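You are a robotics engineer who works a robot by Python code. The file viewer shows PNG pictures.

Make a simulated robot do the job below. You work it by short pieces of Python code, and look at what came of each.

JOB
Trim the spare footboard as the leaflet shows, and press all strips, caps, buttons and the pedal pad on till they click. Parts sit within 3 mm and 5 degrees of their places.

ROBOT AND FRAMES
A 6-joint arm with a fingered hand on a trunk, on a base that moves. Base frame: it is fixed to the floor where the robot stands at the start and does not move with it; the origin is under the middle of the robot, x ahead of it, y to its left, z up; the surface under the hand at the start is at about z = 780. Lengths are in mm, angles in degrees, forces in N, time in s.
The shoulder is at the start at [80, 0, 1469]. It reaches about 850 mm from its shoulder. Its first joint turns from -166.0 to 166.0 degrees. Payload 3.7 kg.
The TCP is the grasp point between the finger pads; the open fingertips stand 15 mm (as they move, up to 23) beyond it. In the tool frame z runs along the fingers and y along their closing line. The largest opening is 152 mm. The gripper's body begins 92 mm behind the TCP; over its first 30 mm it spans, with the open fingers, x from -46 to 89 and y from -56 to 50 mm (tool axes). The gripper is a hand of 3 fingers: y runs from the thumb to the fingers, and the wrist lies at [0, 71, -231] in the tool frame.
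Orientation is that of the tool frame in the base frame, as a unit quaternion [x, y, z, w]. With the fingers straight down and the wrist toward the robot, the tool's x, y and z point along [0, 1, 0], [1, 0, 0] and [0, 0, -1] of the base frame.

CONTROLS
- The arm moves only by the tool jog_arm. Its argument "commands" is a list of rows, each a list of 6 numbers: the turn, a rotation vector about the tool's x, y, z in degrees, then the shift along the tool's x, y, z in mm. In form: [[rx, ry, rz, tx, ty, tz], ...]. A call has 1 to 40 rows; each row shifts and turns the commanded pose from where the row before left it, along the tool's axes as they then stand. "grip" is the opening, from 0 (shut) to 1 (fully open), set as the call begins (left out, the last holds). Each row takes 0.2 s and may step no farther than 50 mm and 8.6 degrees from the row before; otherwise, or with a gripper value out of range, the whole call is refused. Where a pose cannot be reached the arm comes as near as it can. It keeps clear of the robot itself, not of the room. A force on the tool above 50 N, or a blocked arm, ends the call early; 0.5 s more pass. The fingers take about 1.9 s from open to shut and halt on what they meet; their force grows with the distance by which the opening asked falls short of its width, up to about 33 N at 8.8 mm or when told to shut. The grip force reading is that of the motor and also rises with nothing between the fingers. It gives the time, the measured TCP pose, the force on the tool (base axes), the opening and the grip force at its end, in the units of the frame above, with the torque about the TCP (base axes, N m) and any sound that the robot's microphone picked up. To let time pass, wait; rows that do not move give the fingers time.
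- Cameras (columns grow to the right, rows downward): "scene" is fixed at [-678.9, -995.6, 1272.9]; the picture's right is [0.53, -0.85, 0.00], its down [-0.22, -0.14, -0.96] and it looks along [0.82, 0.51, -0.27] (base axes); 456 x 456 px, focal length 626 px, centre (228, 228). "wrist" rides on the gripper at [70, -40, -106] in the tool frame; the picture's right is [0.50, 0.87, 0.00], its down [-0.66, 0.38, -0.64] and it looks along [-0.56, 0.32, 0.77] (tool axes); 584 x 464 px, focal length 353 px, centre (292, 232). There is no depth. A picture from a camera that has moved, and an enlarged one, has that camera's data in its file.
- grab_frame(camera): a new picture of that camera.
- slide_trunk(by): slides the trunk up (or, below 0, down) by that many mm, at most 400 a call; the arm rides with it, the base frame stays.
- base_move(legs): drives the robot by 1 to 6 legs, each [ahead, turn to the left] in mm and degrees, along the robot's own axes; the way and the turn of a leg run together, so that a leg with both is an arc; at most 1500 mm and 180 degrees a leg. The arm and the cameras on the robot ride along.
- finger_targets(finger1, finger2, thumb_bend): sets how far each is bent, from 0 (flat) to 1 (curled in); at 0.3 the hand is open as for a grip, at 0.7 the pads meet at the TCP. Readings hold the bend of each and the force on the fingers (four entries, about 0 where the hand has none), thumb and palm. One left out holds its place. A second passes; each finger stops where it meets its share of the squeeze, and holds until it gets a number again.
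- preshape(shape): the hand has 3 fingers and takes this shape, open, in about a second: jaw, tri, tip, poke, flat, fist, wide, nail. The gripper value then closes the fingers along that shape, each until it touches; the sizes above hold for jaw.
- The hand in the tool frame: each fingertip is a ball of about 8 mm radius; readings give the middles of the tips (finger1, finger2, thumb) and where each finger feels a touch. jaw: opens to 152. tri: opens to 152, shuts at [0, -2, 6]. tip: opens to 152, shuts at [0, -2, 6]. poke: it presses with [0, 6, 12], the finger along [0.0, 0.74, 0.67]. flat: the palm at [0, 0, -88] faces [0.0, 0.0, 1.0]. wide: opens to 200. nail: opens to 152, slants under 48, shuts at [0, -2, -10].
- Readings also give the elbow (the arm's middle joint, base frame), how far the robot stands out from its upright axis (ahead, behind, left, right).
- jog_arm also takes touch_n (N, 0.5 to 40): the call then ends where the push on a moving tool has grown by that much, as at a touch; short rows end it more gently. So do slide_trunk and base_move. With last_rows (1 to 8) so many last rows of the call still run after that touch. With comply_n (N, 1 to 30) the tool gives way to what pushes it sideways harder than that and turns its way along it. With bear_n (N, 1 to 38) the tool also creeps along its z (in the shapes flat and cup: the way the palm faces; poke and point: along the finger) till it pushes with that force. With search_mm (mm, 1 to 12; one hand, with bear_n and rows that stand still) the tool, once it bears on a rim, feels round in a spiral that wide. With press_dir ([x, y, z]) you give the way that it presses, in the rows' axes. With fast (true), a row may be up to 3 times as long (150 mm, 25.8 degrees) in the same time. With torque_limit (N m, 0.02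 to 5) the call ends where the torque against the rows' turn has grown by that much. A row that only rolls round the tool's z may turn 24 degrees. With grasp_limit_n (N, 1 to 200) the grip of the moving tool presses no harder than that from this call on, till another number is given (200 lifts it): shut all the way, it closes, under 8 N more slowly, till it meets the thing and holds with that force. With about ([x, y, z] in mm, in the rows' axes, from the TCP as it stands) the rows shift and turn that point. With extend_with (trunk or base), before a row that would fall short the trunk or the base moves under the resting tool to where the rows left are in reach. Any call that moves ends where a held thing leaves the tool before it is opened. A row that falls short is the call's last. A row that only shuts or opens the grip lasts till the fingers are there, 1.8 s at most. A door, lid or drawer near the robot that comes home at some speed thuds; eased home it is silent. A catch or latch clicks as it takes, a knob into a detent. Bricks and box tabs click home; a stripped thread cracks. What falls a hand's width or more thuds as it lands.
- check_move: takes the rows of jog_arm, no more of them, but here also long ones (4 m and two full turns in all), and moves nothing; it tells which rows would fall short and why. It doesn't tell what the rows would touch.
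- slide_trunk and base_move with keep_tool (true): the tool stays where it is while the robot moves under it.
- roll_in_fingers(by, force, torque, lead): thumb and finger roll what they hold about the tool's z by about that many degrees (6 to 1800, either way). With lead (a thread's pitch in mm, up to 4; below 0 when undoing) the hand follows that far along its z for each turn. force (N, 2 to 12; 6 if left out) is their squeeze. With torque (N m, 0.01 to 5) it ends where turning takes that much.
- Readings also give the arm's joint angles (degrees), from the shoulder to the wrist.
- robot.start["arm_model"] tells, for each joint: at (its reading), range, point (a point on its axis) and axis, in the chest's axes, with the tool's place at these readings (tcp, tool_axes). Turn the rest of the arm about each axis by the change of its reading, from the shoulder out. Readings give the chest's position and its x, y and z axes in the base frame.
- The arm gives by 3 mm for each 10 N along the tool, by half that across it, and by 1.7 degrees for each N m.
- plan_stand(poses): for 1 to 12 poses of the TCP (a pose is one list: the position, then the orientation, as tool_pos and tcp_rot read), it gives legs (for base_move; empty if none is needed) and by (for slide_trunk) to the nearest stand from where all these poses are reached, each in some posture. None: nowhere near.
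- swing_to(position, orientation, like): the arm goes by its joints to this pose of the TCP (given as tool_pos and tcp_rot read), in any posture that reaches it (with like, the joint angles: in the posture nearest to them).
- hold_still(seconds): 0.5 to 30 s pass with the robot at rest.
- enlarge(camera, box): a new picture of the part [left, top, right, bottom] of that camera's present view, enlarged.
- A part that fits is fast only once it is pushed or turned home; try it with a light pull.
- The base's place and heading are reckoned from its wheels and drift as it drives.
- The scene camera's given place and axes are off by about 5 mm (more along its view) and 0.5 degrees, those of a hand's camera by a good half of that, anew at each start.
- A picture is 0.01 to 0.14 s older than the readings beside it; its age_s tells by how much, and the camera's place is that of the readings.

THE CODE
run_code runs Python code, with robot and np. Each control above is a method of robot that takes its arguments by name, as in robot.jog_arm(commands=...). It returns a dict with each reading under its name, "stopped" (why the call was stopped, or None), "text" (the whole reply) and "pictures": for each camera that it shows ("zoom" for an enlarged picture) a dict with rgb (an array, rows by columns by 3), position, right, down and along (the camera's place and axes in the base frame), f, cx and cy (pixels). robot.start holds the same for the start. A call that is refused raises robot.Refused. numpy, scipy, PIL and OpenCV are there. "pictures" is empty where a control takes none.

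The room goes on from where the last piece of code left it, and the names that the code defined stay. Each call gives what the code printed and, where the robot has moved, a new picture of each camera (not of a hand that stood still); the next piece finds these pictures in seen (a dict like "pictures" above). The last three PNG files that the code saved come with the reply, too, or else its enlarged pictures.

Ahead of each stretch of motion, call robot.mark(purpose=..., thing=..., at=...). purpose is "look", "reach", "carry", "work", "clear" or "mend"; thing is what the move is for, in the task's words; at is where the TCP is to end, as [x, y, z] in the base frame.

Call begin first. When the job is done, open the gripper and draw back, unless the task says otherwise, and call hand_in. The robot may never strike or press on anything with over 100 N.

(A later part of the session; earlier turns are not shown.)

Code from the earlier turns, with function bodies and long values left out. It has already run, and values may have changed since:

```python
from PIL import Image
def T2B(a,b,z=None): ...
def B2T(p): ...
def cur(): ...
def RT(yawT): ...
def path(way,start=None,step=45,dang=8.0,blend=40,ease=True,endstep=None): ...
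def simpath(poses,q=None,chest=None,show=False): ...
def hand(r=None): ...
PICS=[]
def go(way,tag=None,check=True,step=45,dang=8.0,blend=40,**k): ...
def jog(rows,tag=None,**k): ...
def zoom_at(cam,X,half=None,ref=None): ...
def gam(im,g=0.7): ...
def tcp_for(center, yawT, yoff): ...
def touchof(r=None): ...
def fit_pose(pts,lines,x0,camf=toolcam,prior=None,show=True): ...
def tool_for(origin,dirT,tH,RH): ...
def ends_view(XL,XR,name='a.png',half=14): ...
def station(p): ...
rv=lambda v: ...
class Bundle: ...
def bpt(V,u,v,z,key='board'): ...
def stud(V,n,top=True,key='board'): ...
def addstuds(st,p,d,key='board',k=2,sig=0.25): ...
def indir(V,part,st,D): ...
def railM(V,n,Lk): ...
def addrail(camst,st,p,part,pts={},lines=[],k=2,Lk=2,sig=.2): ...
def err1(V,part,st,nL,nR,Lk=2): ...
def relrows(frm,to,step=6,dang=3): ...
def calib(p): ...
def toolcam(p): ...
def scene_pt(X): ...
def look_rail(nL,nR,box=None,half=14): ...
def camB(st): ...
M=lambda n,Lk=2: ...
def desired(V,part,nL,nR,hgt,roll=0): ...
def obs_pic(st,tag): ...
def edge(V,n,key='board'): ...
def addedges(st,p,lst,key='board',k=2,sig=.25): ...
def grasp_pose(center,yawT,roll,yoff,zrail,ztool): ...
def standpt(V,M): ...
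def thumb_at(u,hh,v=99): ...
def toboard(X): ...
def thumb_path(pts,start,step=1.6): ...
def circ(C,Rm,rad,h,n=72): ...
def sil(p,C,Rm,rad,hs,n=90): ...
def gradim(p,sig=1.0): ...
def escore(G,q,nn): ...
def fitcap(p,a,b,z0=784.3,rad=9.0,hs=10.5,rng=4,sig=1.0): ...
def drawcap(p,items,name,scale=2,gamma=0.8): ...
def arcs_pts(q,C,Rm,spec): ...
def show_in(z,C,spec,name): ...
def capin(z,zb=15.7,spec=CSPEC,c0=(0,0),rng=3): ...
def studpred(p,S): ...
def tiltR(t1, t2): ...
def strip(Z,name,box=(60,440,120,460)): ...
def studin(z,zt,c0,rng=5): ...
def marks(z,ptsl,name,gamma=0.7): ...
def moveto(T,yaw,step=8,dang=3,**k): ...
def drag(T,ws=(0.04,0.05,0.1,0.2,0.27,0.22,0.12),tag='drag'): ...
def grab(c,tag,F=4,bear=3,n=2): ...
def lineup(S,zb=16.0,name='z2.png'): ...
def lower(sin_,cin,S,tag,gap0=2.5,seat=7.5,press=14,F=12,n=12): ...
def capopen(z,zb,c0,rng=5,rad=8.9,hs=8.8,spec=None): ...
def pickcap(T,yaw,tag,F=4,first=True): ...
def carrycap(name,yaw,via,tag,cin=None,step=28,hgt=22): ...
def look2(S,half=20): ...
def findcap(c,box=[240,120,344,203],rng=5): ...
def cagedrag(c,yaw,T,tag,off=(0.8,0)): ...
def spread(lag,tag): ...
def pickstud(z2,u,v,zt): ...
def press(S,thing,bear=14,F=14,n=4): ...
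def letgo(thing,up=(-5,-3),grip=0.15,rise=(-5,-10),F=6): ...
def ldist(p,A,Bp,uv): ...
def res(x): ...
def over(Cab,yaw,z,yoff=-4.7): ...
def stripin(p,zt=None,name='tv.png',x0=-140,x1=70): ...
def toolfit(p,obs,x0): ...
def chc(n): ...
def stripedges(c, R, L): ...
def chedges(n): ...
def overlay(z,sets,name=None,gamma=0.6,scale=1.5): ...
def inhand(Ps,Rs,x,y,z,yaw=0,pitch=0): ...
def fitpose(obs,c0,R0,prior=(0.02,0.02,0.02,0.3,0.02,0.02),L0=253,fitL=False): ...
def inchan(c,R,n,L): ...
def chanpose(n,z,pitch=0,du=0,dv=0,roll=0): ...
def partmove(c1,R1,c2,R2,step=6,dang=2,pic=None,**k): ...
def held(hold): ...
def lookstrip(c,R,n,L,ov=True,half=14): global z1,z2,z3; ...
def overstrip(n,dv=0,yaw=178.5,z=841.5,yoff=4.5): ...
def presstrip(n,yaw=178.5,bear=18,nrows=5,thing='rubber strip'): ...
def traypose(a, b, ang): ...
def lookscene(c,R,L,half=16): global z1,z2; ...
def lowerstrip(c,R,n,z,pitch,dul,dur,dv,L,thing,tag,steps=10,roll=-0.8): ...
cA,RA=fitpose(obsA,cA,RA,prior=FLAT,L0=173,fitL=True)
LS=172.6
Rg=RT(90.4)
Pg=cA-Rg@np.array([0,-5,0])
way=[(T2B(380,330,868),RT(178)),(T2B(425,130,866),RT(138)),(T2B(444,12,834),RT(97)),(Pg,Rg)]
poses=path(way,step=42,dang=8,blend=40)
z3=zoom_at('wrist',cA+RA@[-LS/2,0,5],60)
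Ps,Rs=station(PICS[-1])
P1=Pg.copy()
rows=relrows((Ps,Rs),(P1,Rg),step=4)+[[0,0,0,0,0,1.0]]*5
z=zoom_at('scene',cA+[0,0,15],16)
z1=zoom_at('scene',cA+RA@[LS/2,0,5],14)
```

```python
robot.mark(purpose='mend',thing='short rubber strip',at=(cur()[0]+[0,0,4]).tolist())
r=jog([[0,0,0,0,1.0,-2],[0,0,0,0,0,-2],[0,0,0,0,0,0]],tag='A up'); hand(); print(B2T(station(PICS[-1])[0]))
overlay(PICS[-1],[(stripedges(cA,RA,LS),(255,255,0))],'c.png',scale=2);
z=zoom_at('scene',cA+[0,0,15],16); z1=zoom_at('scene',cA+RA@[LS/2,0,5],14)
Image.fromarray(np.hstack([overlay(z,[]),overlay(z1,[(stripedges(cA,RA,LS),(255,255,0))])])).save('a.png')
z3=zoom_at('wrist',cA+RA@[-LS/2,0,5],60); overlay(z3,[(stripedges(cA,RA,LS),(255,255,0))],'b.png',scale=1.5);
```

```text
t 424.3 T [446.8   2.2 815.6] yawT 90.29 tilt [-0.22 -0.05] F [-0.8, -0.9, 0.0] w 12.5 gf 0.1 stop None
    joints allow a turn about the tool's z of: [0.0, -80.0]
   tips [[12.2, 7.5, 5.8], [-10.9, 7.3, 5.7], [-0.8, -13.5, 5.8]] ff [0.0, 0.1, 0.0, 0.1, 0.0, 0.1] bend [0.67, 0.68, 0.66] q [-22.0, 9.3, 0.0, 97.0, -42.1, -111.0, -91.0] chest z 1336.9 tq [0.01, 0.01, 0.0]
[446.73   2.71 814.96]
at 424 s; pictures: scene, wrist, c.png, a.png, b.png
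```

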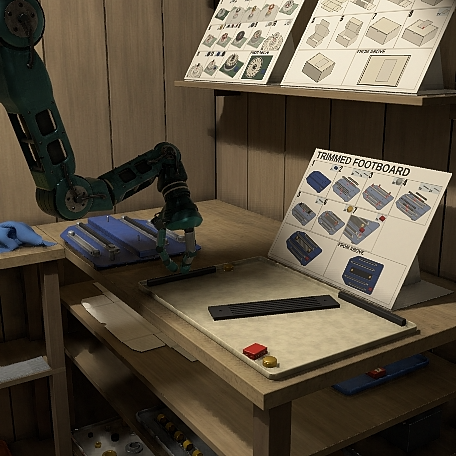

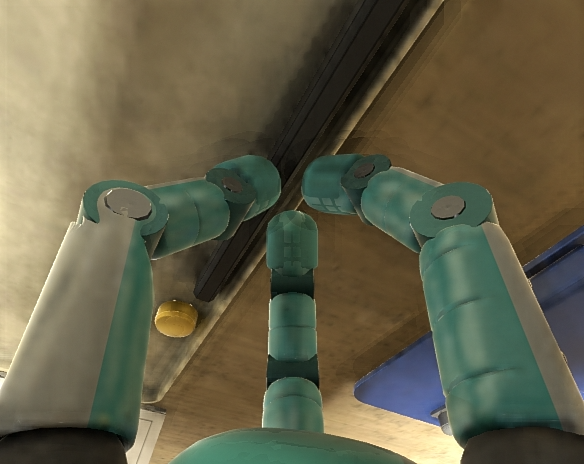

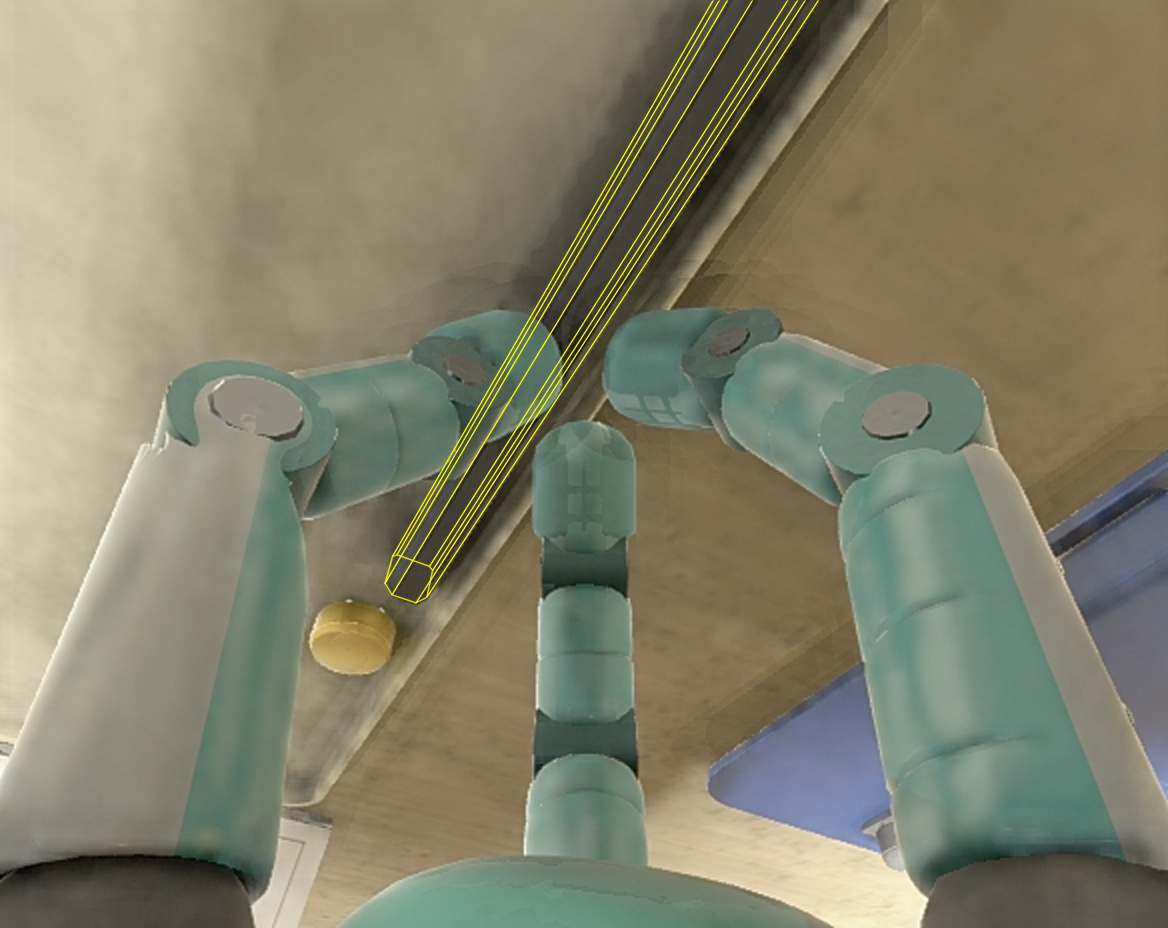

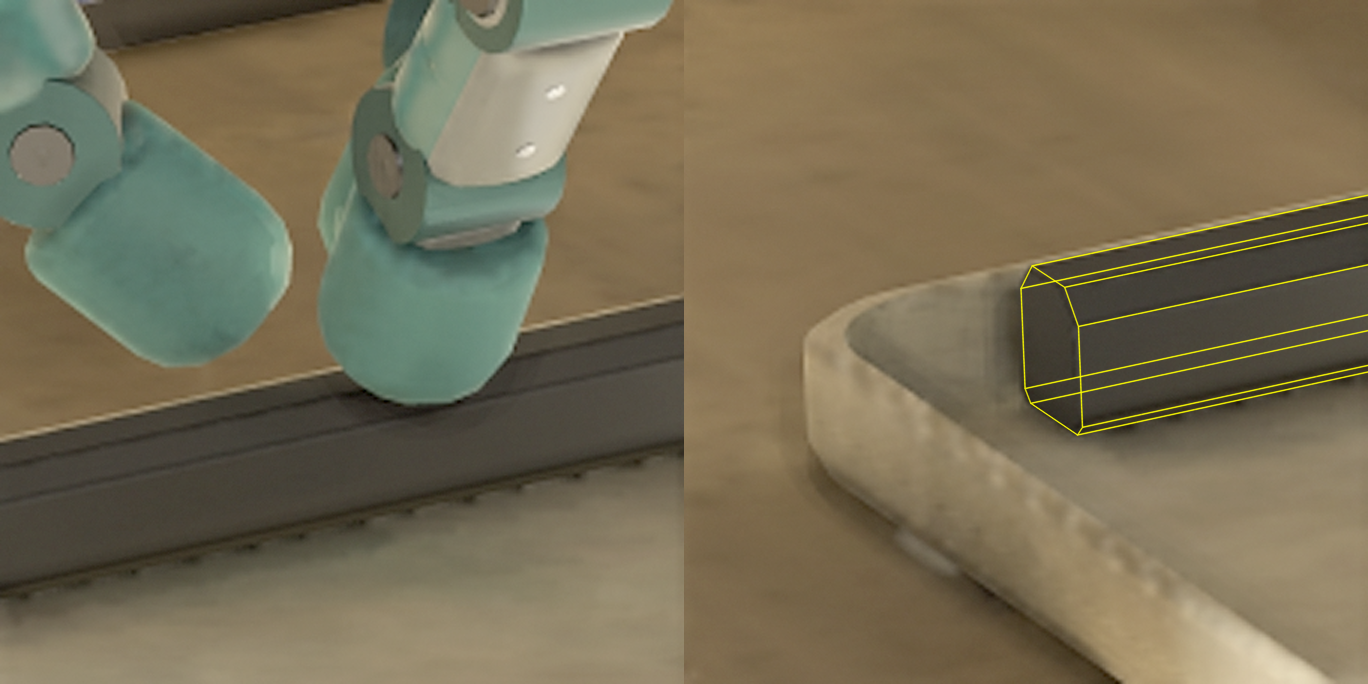

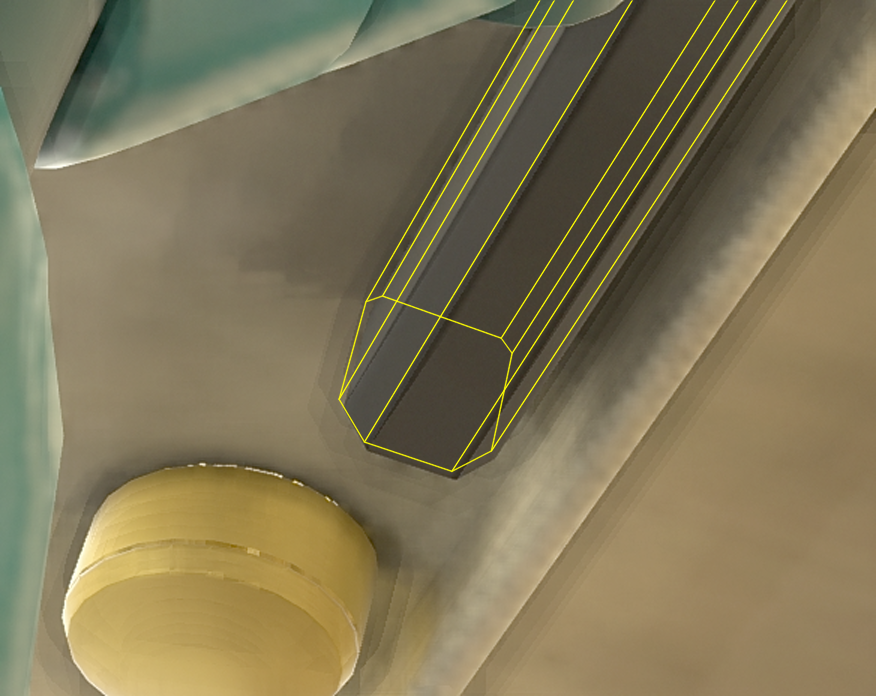

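```python
Ps,Rs=station(PICS[-1]); P1=cA-Rg@np.array([0,-4.4,0]); P1[2]=813.5
robot.mark(purpose='reach',thing='short rubber strip',at=(P1-[0,0,3.5]).tolist())
r=jog(relrows((Ps,Rs),(P1,Rg),step=4)+[[0,0,0,0,0,0]],grip=0.055,grasp_limit_n=14); hand()
r=jog([[0,0,0,0,0,1.0]]*5,touch_n=1.2,tag='A fork'); hand(); print(B2T(station(PICS[-1])[0]))
z=zoom_at('scene',cA+[0,0,15],16); z1=zoom_at('scene',cA+RA@[LS/2,0,5],14)
Image.fromarray(np.hstack([overlay(z,[]),overlay(z1,[(stripedges(cA,RA,LS),(255,255,0))])])).save('a0.png')
robot.mark(purpose='work',thing='short rubber strip (slide it off the tray rim)',at=(cur()[0]+Rg@[0,-22,0]).tolist())
r=jog([[0,0,0,0,-2,0]]*3,tag='A drag1'); hand(); print(B2T(station(PICS[-1])[0]))
z=zoom_at('scene',cA+[0,0,15],16); z1=zoom_at('scene',cA+RA@[LS/2,0,5],14)
Image.fromarray(np.hstack([overlay(z,[]),overlay(z1,[(stripedges(cA,RA,LS),(255,255,0))])])).save('a.png')
z3=zoom_at('wrist',cA+RA@[-LS/2,0,5],60); overlay(z3,[(stripedges(cA,RA,LS),(255,255,0))],'b.png',scale=1.5);
```

```text
t 425.1 T [443.8   0.7 813.8] yawT 90.29 tilt [-0.22 -0.05] F [0.4, 0.4, 0.2] w 8.8 gf 0.0 stop None
    joints allow a turn about the tool's z of: [0.0, -80.0]
   tips [[7.7, 4.3, 4.3], [-8.2, 3.8, 3.9], [0.4, -10.3, 5.2]] ff [0.0, 0.1, 0.0, 0.0, 0.0, 0.0] bend [0.7, 0.7, 0.68] q [-21.8, 8.8, 0.0, 97.3, -42.1, -110.8, -91.0] chest z 1337.2 tq [-0.01, 0.03, 0.0]
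t 426.6 T [443.5  -0.4 810.5] yawT 90.29 tilt [-0.22 -0.05] F [0.1, 0.2, 0.4] w 8.1 gf 0.0 stop stopped in row 5: the force on the tool changed by as much as was asked; the commanded pose now lies on the row's line, as far along as the tool got
    joints allow a turn about the tool's z of: [10.0, -80.0] | stopped in row 5: the force on the tool changed by as much as was asked; the commanded pose now lies on the row's line, as far along as the tool got
   tips [[10.4, 5.6, 6.7], [-11.1, 5.9, 6.5], [-0.5, -13.3, 5.7]] ff [0.0, 0.0, 0.1, 0.1, 0.1, 0.0] bend [0.68, 0.68, 0.68] q [-21.8, 8.7, 0.0, 97.0, -42.0, -110.4, -90.7] chest z 1337.2 tq [0.01, -0.04, 0.0]
[443.17   0.03 810.12]
t 427.6 T [444.3  -5.8 811. ] yawT 90.40 tilt [ 0.16 -0.2 ] F [0.2, 1.6, 2.0] w 7.6 gf 0.1 stop None
    touch: [-, [-12.7, 1.0, 17.2], -] | joints allow a turn about the tool's z of: [10.0, -80.0]
   tips [[10.4, 5.6, 6.7], [-11.1, 5.9, 6.5], [-0.5, -13.3, 5.7]] ff [0.1, 2.2, 0.0, 0.1, 0.0, 0.0] bend [0.68, 0.68, 0.68] q [-21.0, 8.3, 0.0, 97.6, -42.2, -109.7, -91.2] chest z 1337.3 tq [0.01, -0.06, 0.0]
[443.84  -5.07 811.83]
at 428 s; pictures: scene, wrist, a0.png, a.png, b.png
```

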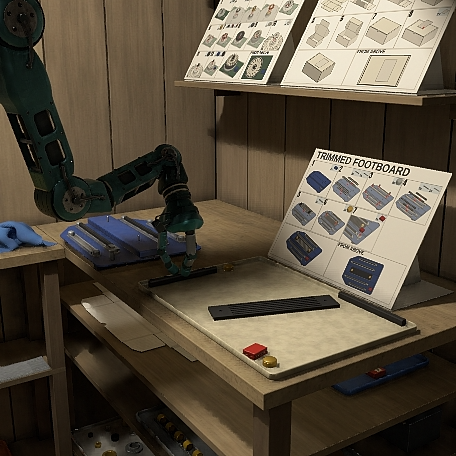

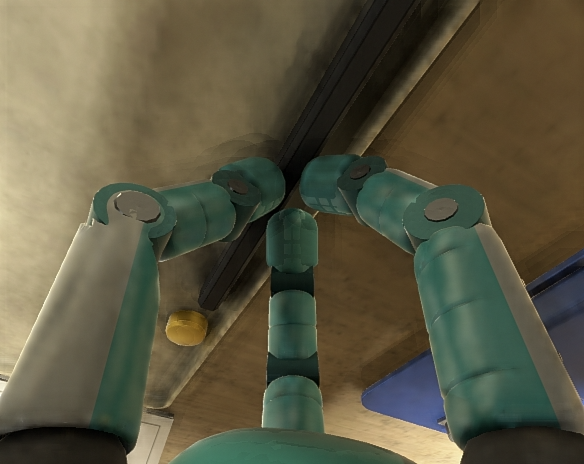

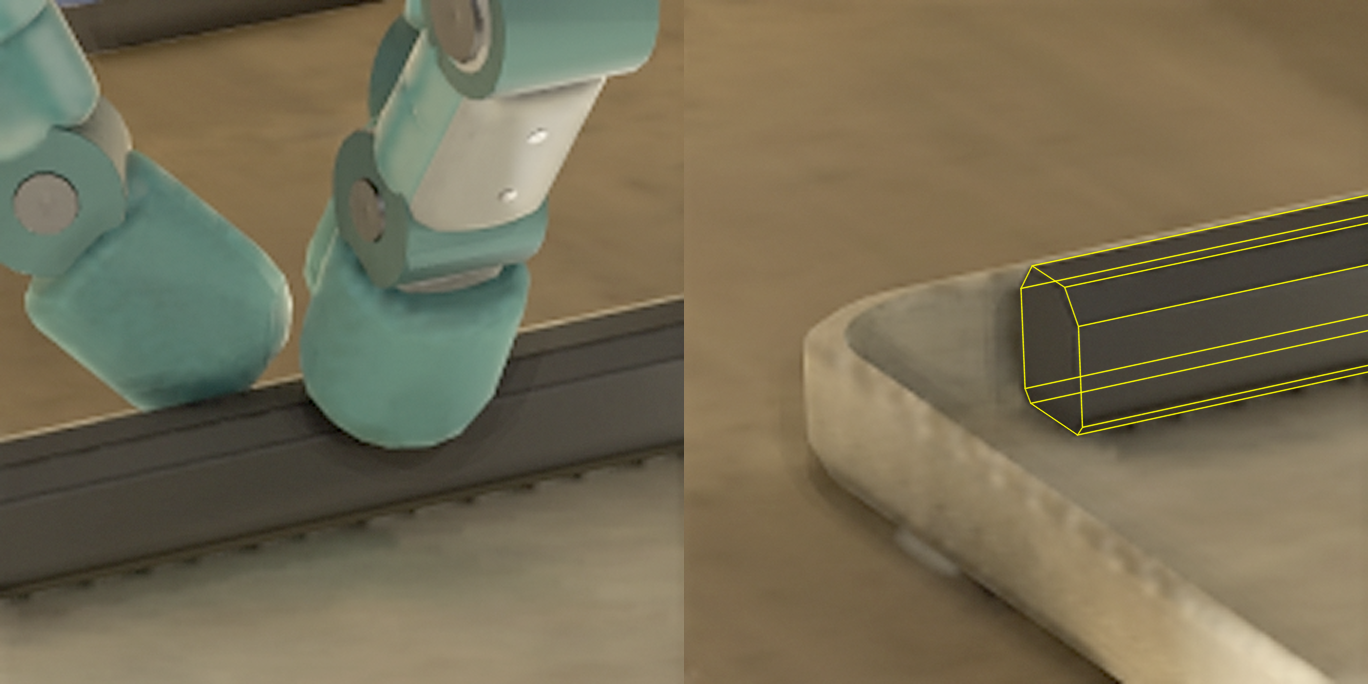

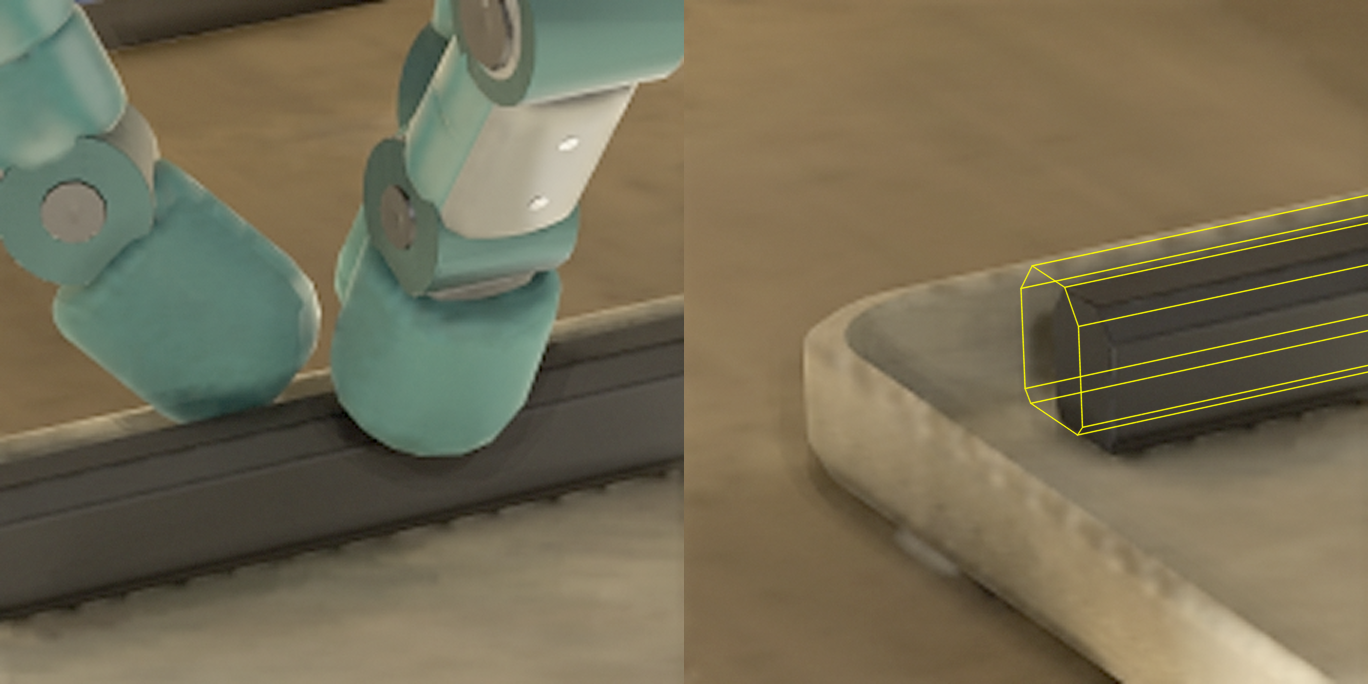

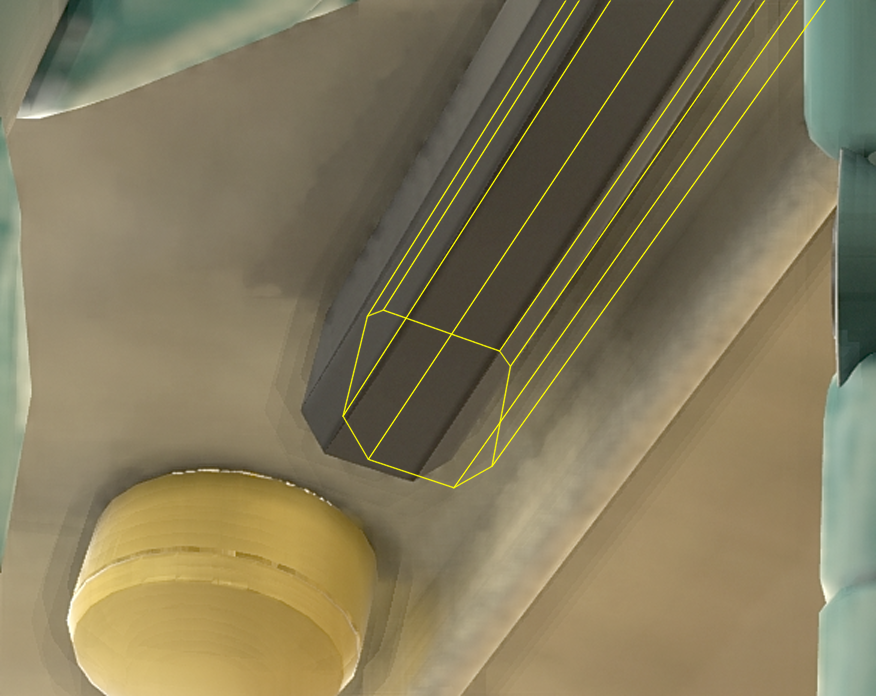

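```python
r=jog([[0,0,0,0,-3,0.1]]*6+[[0,0,0,0,1.0,0]],tag='A drag2'); hand(); print(B2T(station(PICS[-1])[0]))
cA2,RA2=traypose(444.6,-26.5,181)
lookstrip(cA2,RA2,'NS',LS,half=14)
overlay(PICS[-1],[(stripedges(cA2,RA2,LS),(255,255,0))],'c.png',scale=2);
```

```text
t 429.0 T [445.1 -22.1 811.1] yawT 90.40 tilt [ 0.27 -0.17] F [0.5, 2.4, 2.4] w 7.7 gf 0.1 stop None
    touch: [-, [-12.2, 0.8, 16.0], -] | joints allow a turn about the tool's z of: [10.0, -80.0]
   tips [[10.4, 5.6, 6.7], [-11.1, 5.9, 6.5], [-0.5, -13.3, 5.7]] ff [0.0, 2.8, 0.0, 0.1, 0.0, 0.0] bend [0.68, 0.68, 0.68] q [-18.1, 7.8, 0.0, 98.1, -42.1, -107.8, -93.3] chest z 1337.3 tq [0.02, -0.05, 0.06]
[444.89 -22.15 810.64]
at 429 s; pictures: scene, wrist, a.png, b.png, c.png
```

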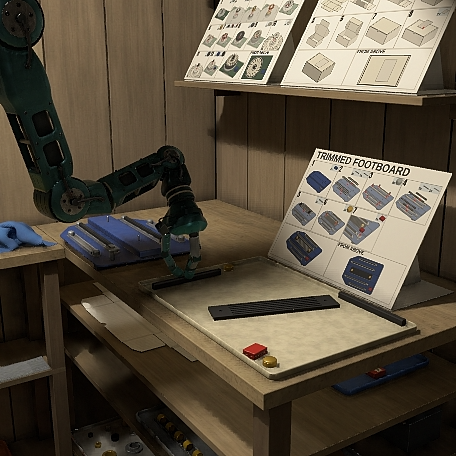

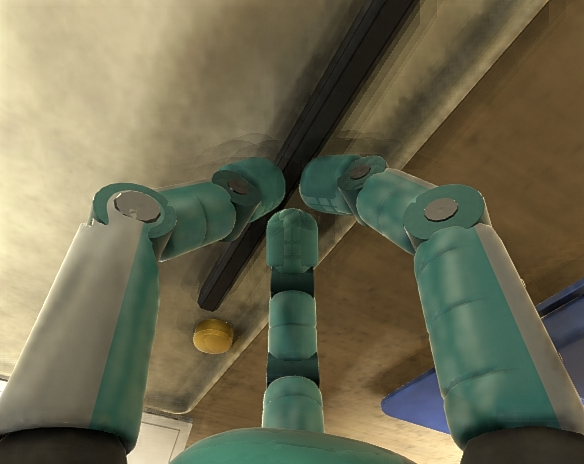

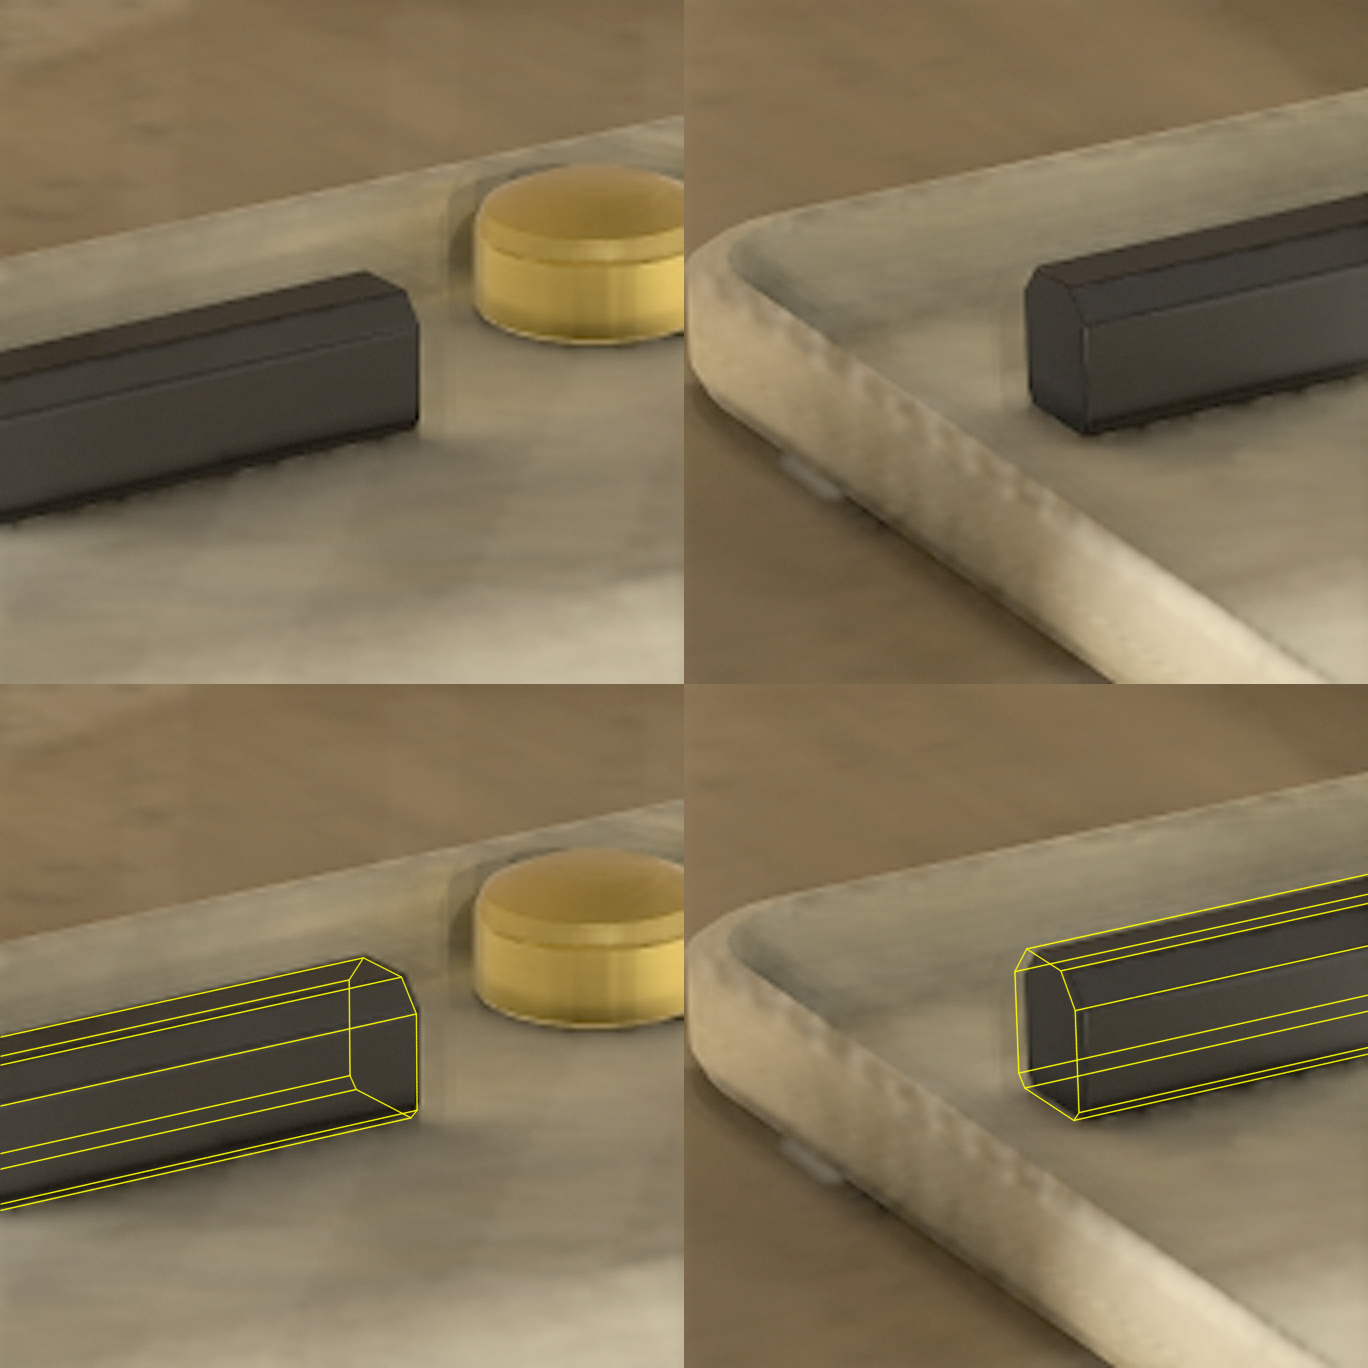

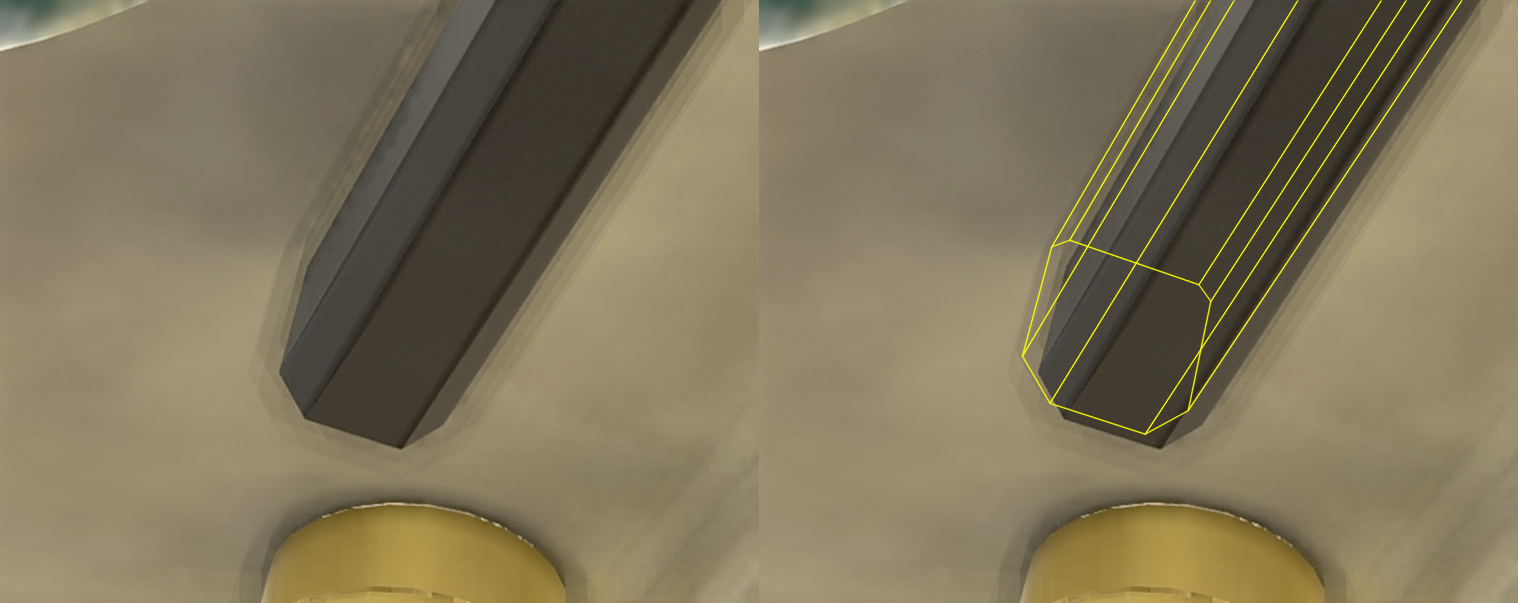

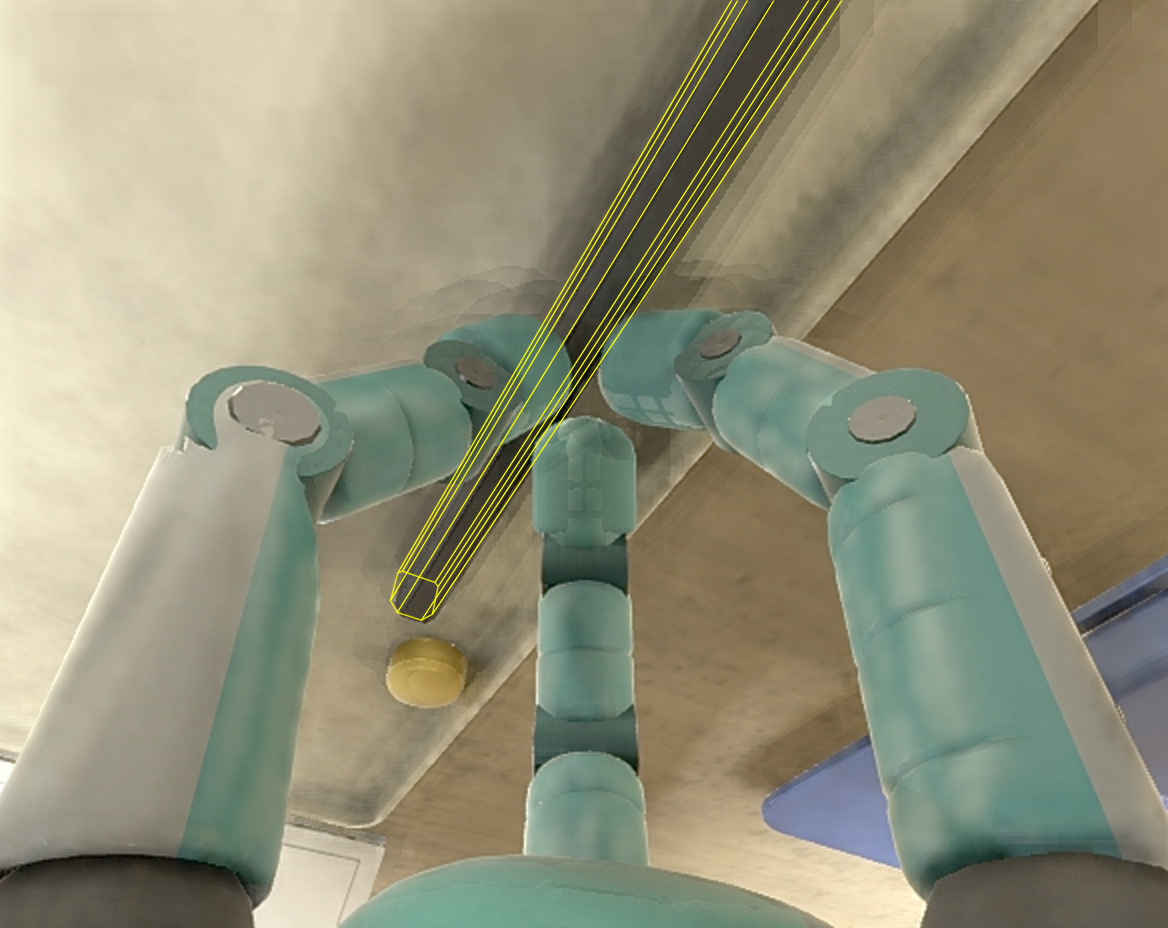

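```python
cA,RA=traypose(445.6,-26.0,181.4); Rg=RT(91.4)
robot.mark(purpose='reach',thing='short rubber strip',at=(cA-Rg@np.array([0,-4.9,17])).tolist())
r=jog([[0,0,0,0,1.2,-1.8]])
r=jog([[0,0,0,0,0,0]],grip=0.18,grasp_limit_n=14,tag='A open'); hand()
Ps,Rs=station(PICS[-1]); P1=cA-Rg@np.array([0,-4.9,0]); P1[2]=801.0
r=jog(relrows((Ps,Rs),(P1,Rg),step=4),touch_n=3,tag='A down'); Ps,Rs=station(PICS[-1]); print(B2T(Ps),Rs.T@(cA-Ps))
r=jog([[0,0,0,0,0,0]]*2,grip=0.085,grasp_limit_n=9,tag='A gripped'); hand()
robot.mark(purpose='carry',thing='short rubber strip',at=(cur()[0]+[0,0,12]).tolist())
r=jog([[0,0,0,0,0,-4],[0,0,0,0,0,-8]],tag='A lifted'); hand()
Ps,Rs=station(PICS[-1]); c,R=inhand(Ps,Rs,0,-4.9,16.0)
lookstrip(c,R,'NS',LS,half=14)
```

```text
t 429.5 T [443.9 -20.6 811.5] yawT 90.40 tilt [ 0.16 -0.2 ] F [0.2, 0.0, -0.5] w 7.5 gf 0.1 stop None
    joints allow a turn about the tool's z of: [10.0, -80.0]
t 430.3 T [444.1 -20.3 811.7] yawT 90.40 tilt [ 0.16 -0.2 ] F [0.8, 0.7, 0.1] w 26.0 gf 0.1 stop None
    mean force: [0.02, -0.3, -0.21] | joints allow a turn about the tool's z of: [10.0, -80.0]
   tips [[19.0, 11.4, 6.8], [-18.5, 10.8, 5.8], [0.1, -21.9, 5.8]] ff [0.0, 0.0, 0.0, 0.0, 0.1, 0.1] bend [0.63, 0.63, 0.63] q [-18.5, 7.8, 0.0, 98.2, -42.2, -108.2, -93.3] chest z 1337.2 tq [-0.02, -0.01, -0.01]
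t 431.3 T [445.2 -21.4 800.7] yawT 91.46 tilt [0.2  0.16] F [-0.4, -0.3, -0.2] w 26.3 gf 0.1 stop None
    joints allow a turn about the tool's z of: [10.0, -80.0]
[445.09 -21.47 800.95] [-0.33 -4.6  17.13]
t 432.3 T [445.  -21.1 800.5] yawT 91.46 tilt [0.2  0.16] F [0.5, 0.4, -0.2] w 17.4 gf 8.9 stop None
    mean force: [-0.2, 0.02, 0.27] | touch: [[10.5, -0.7, 5.8], [-10.8, -0.3, 5.8], [-0.3, -11.9, 5.7]] | joints allow a turn about the tool's z of: [10.0, -80.0]
   tips [[10.9, 5.9, 4.4], [-11.1, 6.5, 4.0], [0.8, -18.0, 6.4]] ff [4.9, 5.0, 0.0, 0.0, 9.9, 0.0] bend [0.69, 0.69, 0.65] q [-18.0, 7.5, 0.0, 96.4, -41.2, -105.6, -92.9] chest z 1337.2 tq [0.0, -0.01, 0.01]
t 433.1 T [445.2 -22.  813.2] yawT 91.46 tilt [0.2  0.16] F [1.2, 0.0, -0.4] w 16.7 gf 9.0 stop None
    touch: [[9.9, -0.2, 5.9], [-9.5, 0.2, 6.4], [-0.4, -12.4, 5.7]] | joints allow a turn about the tool's z of: [10.0, -80.0]
   tips [[11.1, 6.5, 4.0], [-10.1, 5.5, 4.2], [0.8, -18.0, 6.4]] ff [5.2, 5.4, 0.1, 0.0, 10.6, 0.0] bend [0.69, 0.69, 0.65] q [-18.0, 7.7, 0.0, 98.9, -41.7, -107.6, -94.7] chest z 1337.2 tq [0.02, 0.03, 0.03]
at 433 s; pictures: scene, wrist, a.png, b.png
```

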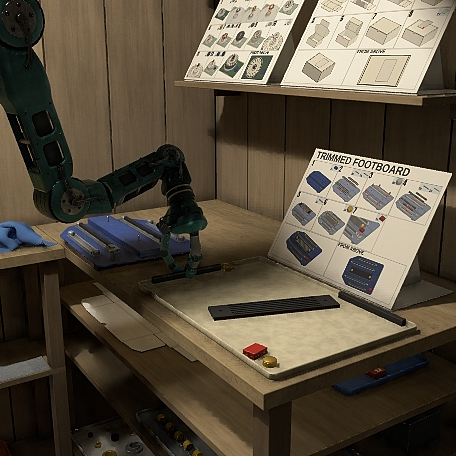

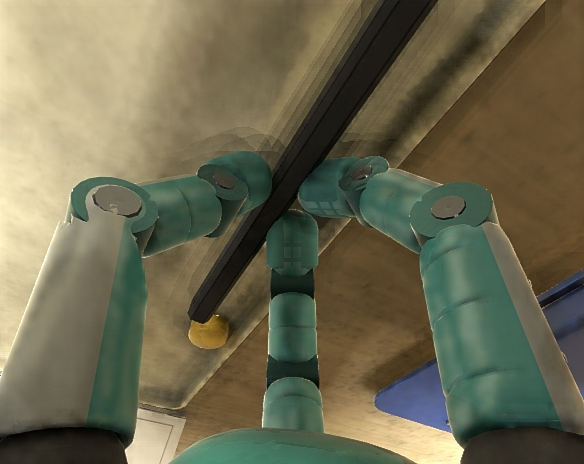

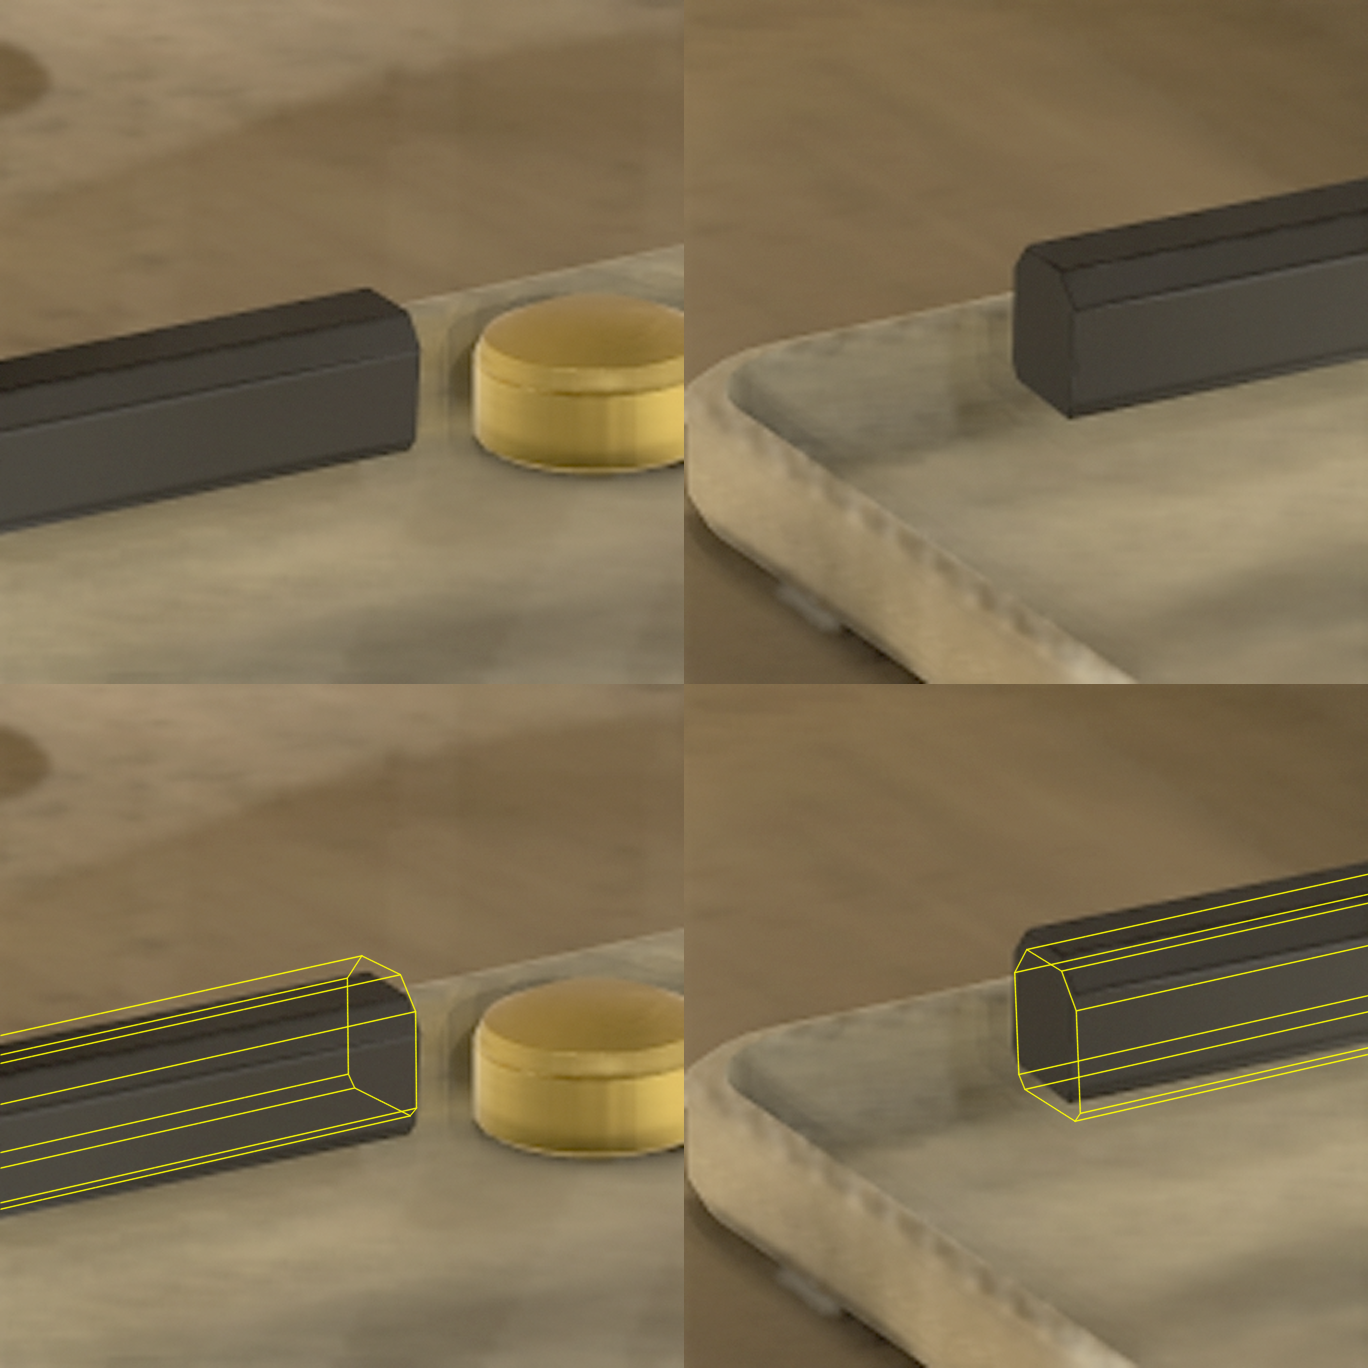

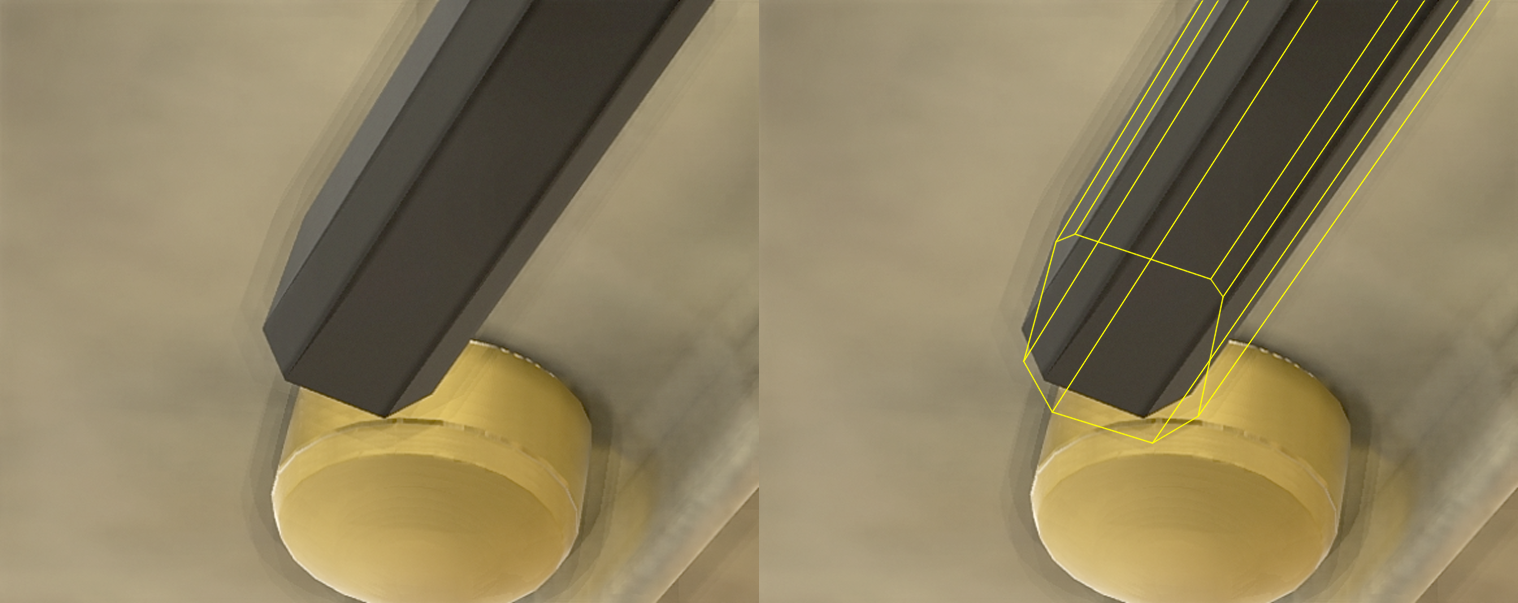

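```python
Rg=RT(178.5); Pg=chc('NS')-Rg@np.array([0,-5,0]); Pg[2]=844
way=[(T2B(440,5,852),RT(113)),(T2B(395,110,882),RT(152)),(T2B(*B2T(Pg)[:2],878),Rg),(Pg,Rg)]
poses=path(way,step=27,dang=5.2,blend=46); print(len(poses)); print(simpath(poses))
assert simpath(poses)['err']<1
robot.mark(purpose='carry',thing='short rubber strip',at=Pg.tolist())
r=go(way,tag='A hover2',step=27,dang=5.2,blend=46); hand()
Ps,Rs=station(PICS[-1]); c,R=inhand(Ps,Rs,0,-4.9,16.0); inchan(c,R,'NS',LS)
lookstrip(c,R,'NS',LS,half=14)
overlay(PICS[-1],[(stripedges(c,R,LS),(255,255,0))],'c.png',scale=2);
```

```text
22
{'err': np.float64(0.0), 'elbow_z': 996, 'j6': -107, 'j7': 131, 'q': array([ -74.56,    9.21,    0.  ,  103.53,  -36.6 ,  -93.98, -121.31])}
t 437.9 T [317.7 305.2 845.1] yawT 178.72 tilt [-0.51  0.06] F [0.0, 0.3, -0.1] w 16.0 gf 8.6 stop None
    touch: [[9.8, -0.1, 5.7], [-10.1, -0.2, 6.2], [-0.6, -12.5, 5.6]] | joints allow a turn about the tool's z of: [30.0, -50.0]
   tips [[11.1, 6.5, 4.0], [-10.1, 5.5, 4.2], [0.8, -18.0, 6.4]] ff [5.3, 5.3, 0.1, 0.0, 10.7, 0.1] bend [0.69, 0.69, 0.65] q [-74.2, 9.4, 0.0, 103.5, -36.0, -94.1, -121.8] chest z 1337.2 tq [0.03, 0.01, 0.0]
left du -0.46 dv 0.78 z 828.58
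mid du -0.14 dv 0.78 z 828.50
right du 0.18 dv 0.78 z 828.43
roll -0.5 pitch -0.05
at 438 s; pictures: scene, wrist, a.png, b.png, c.png
```

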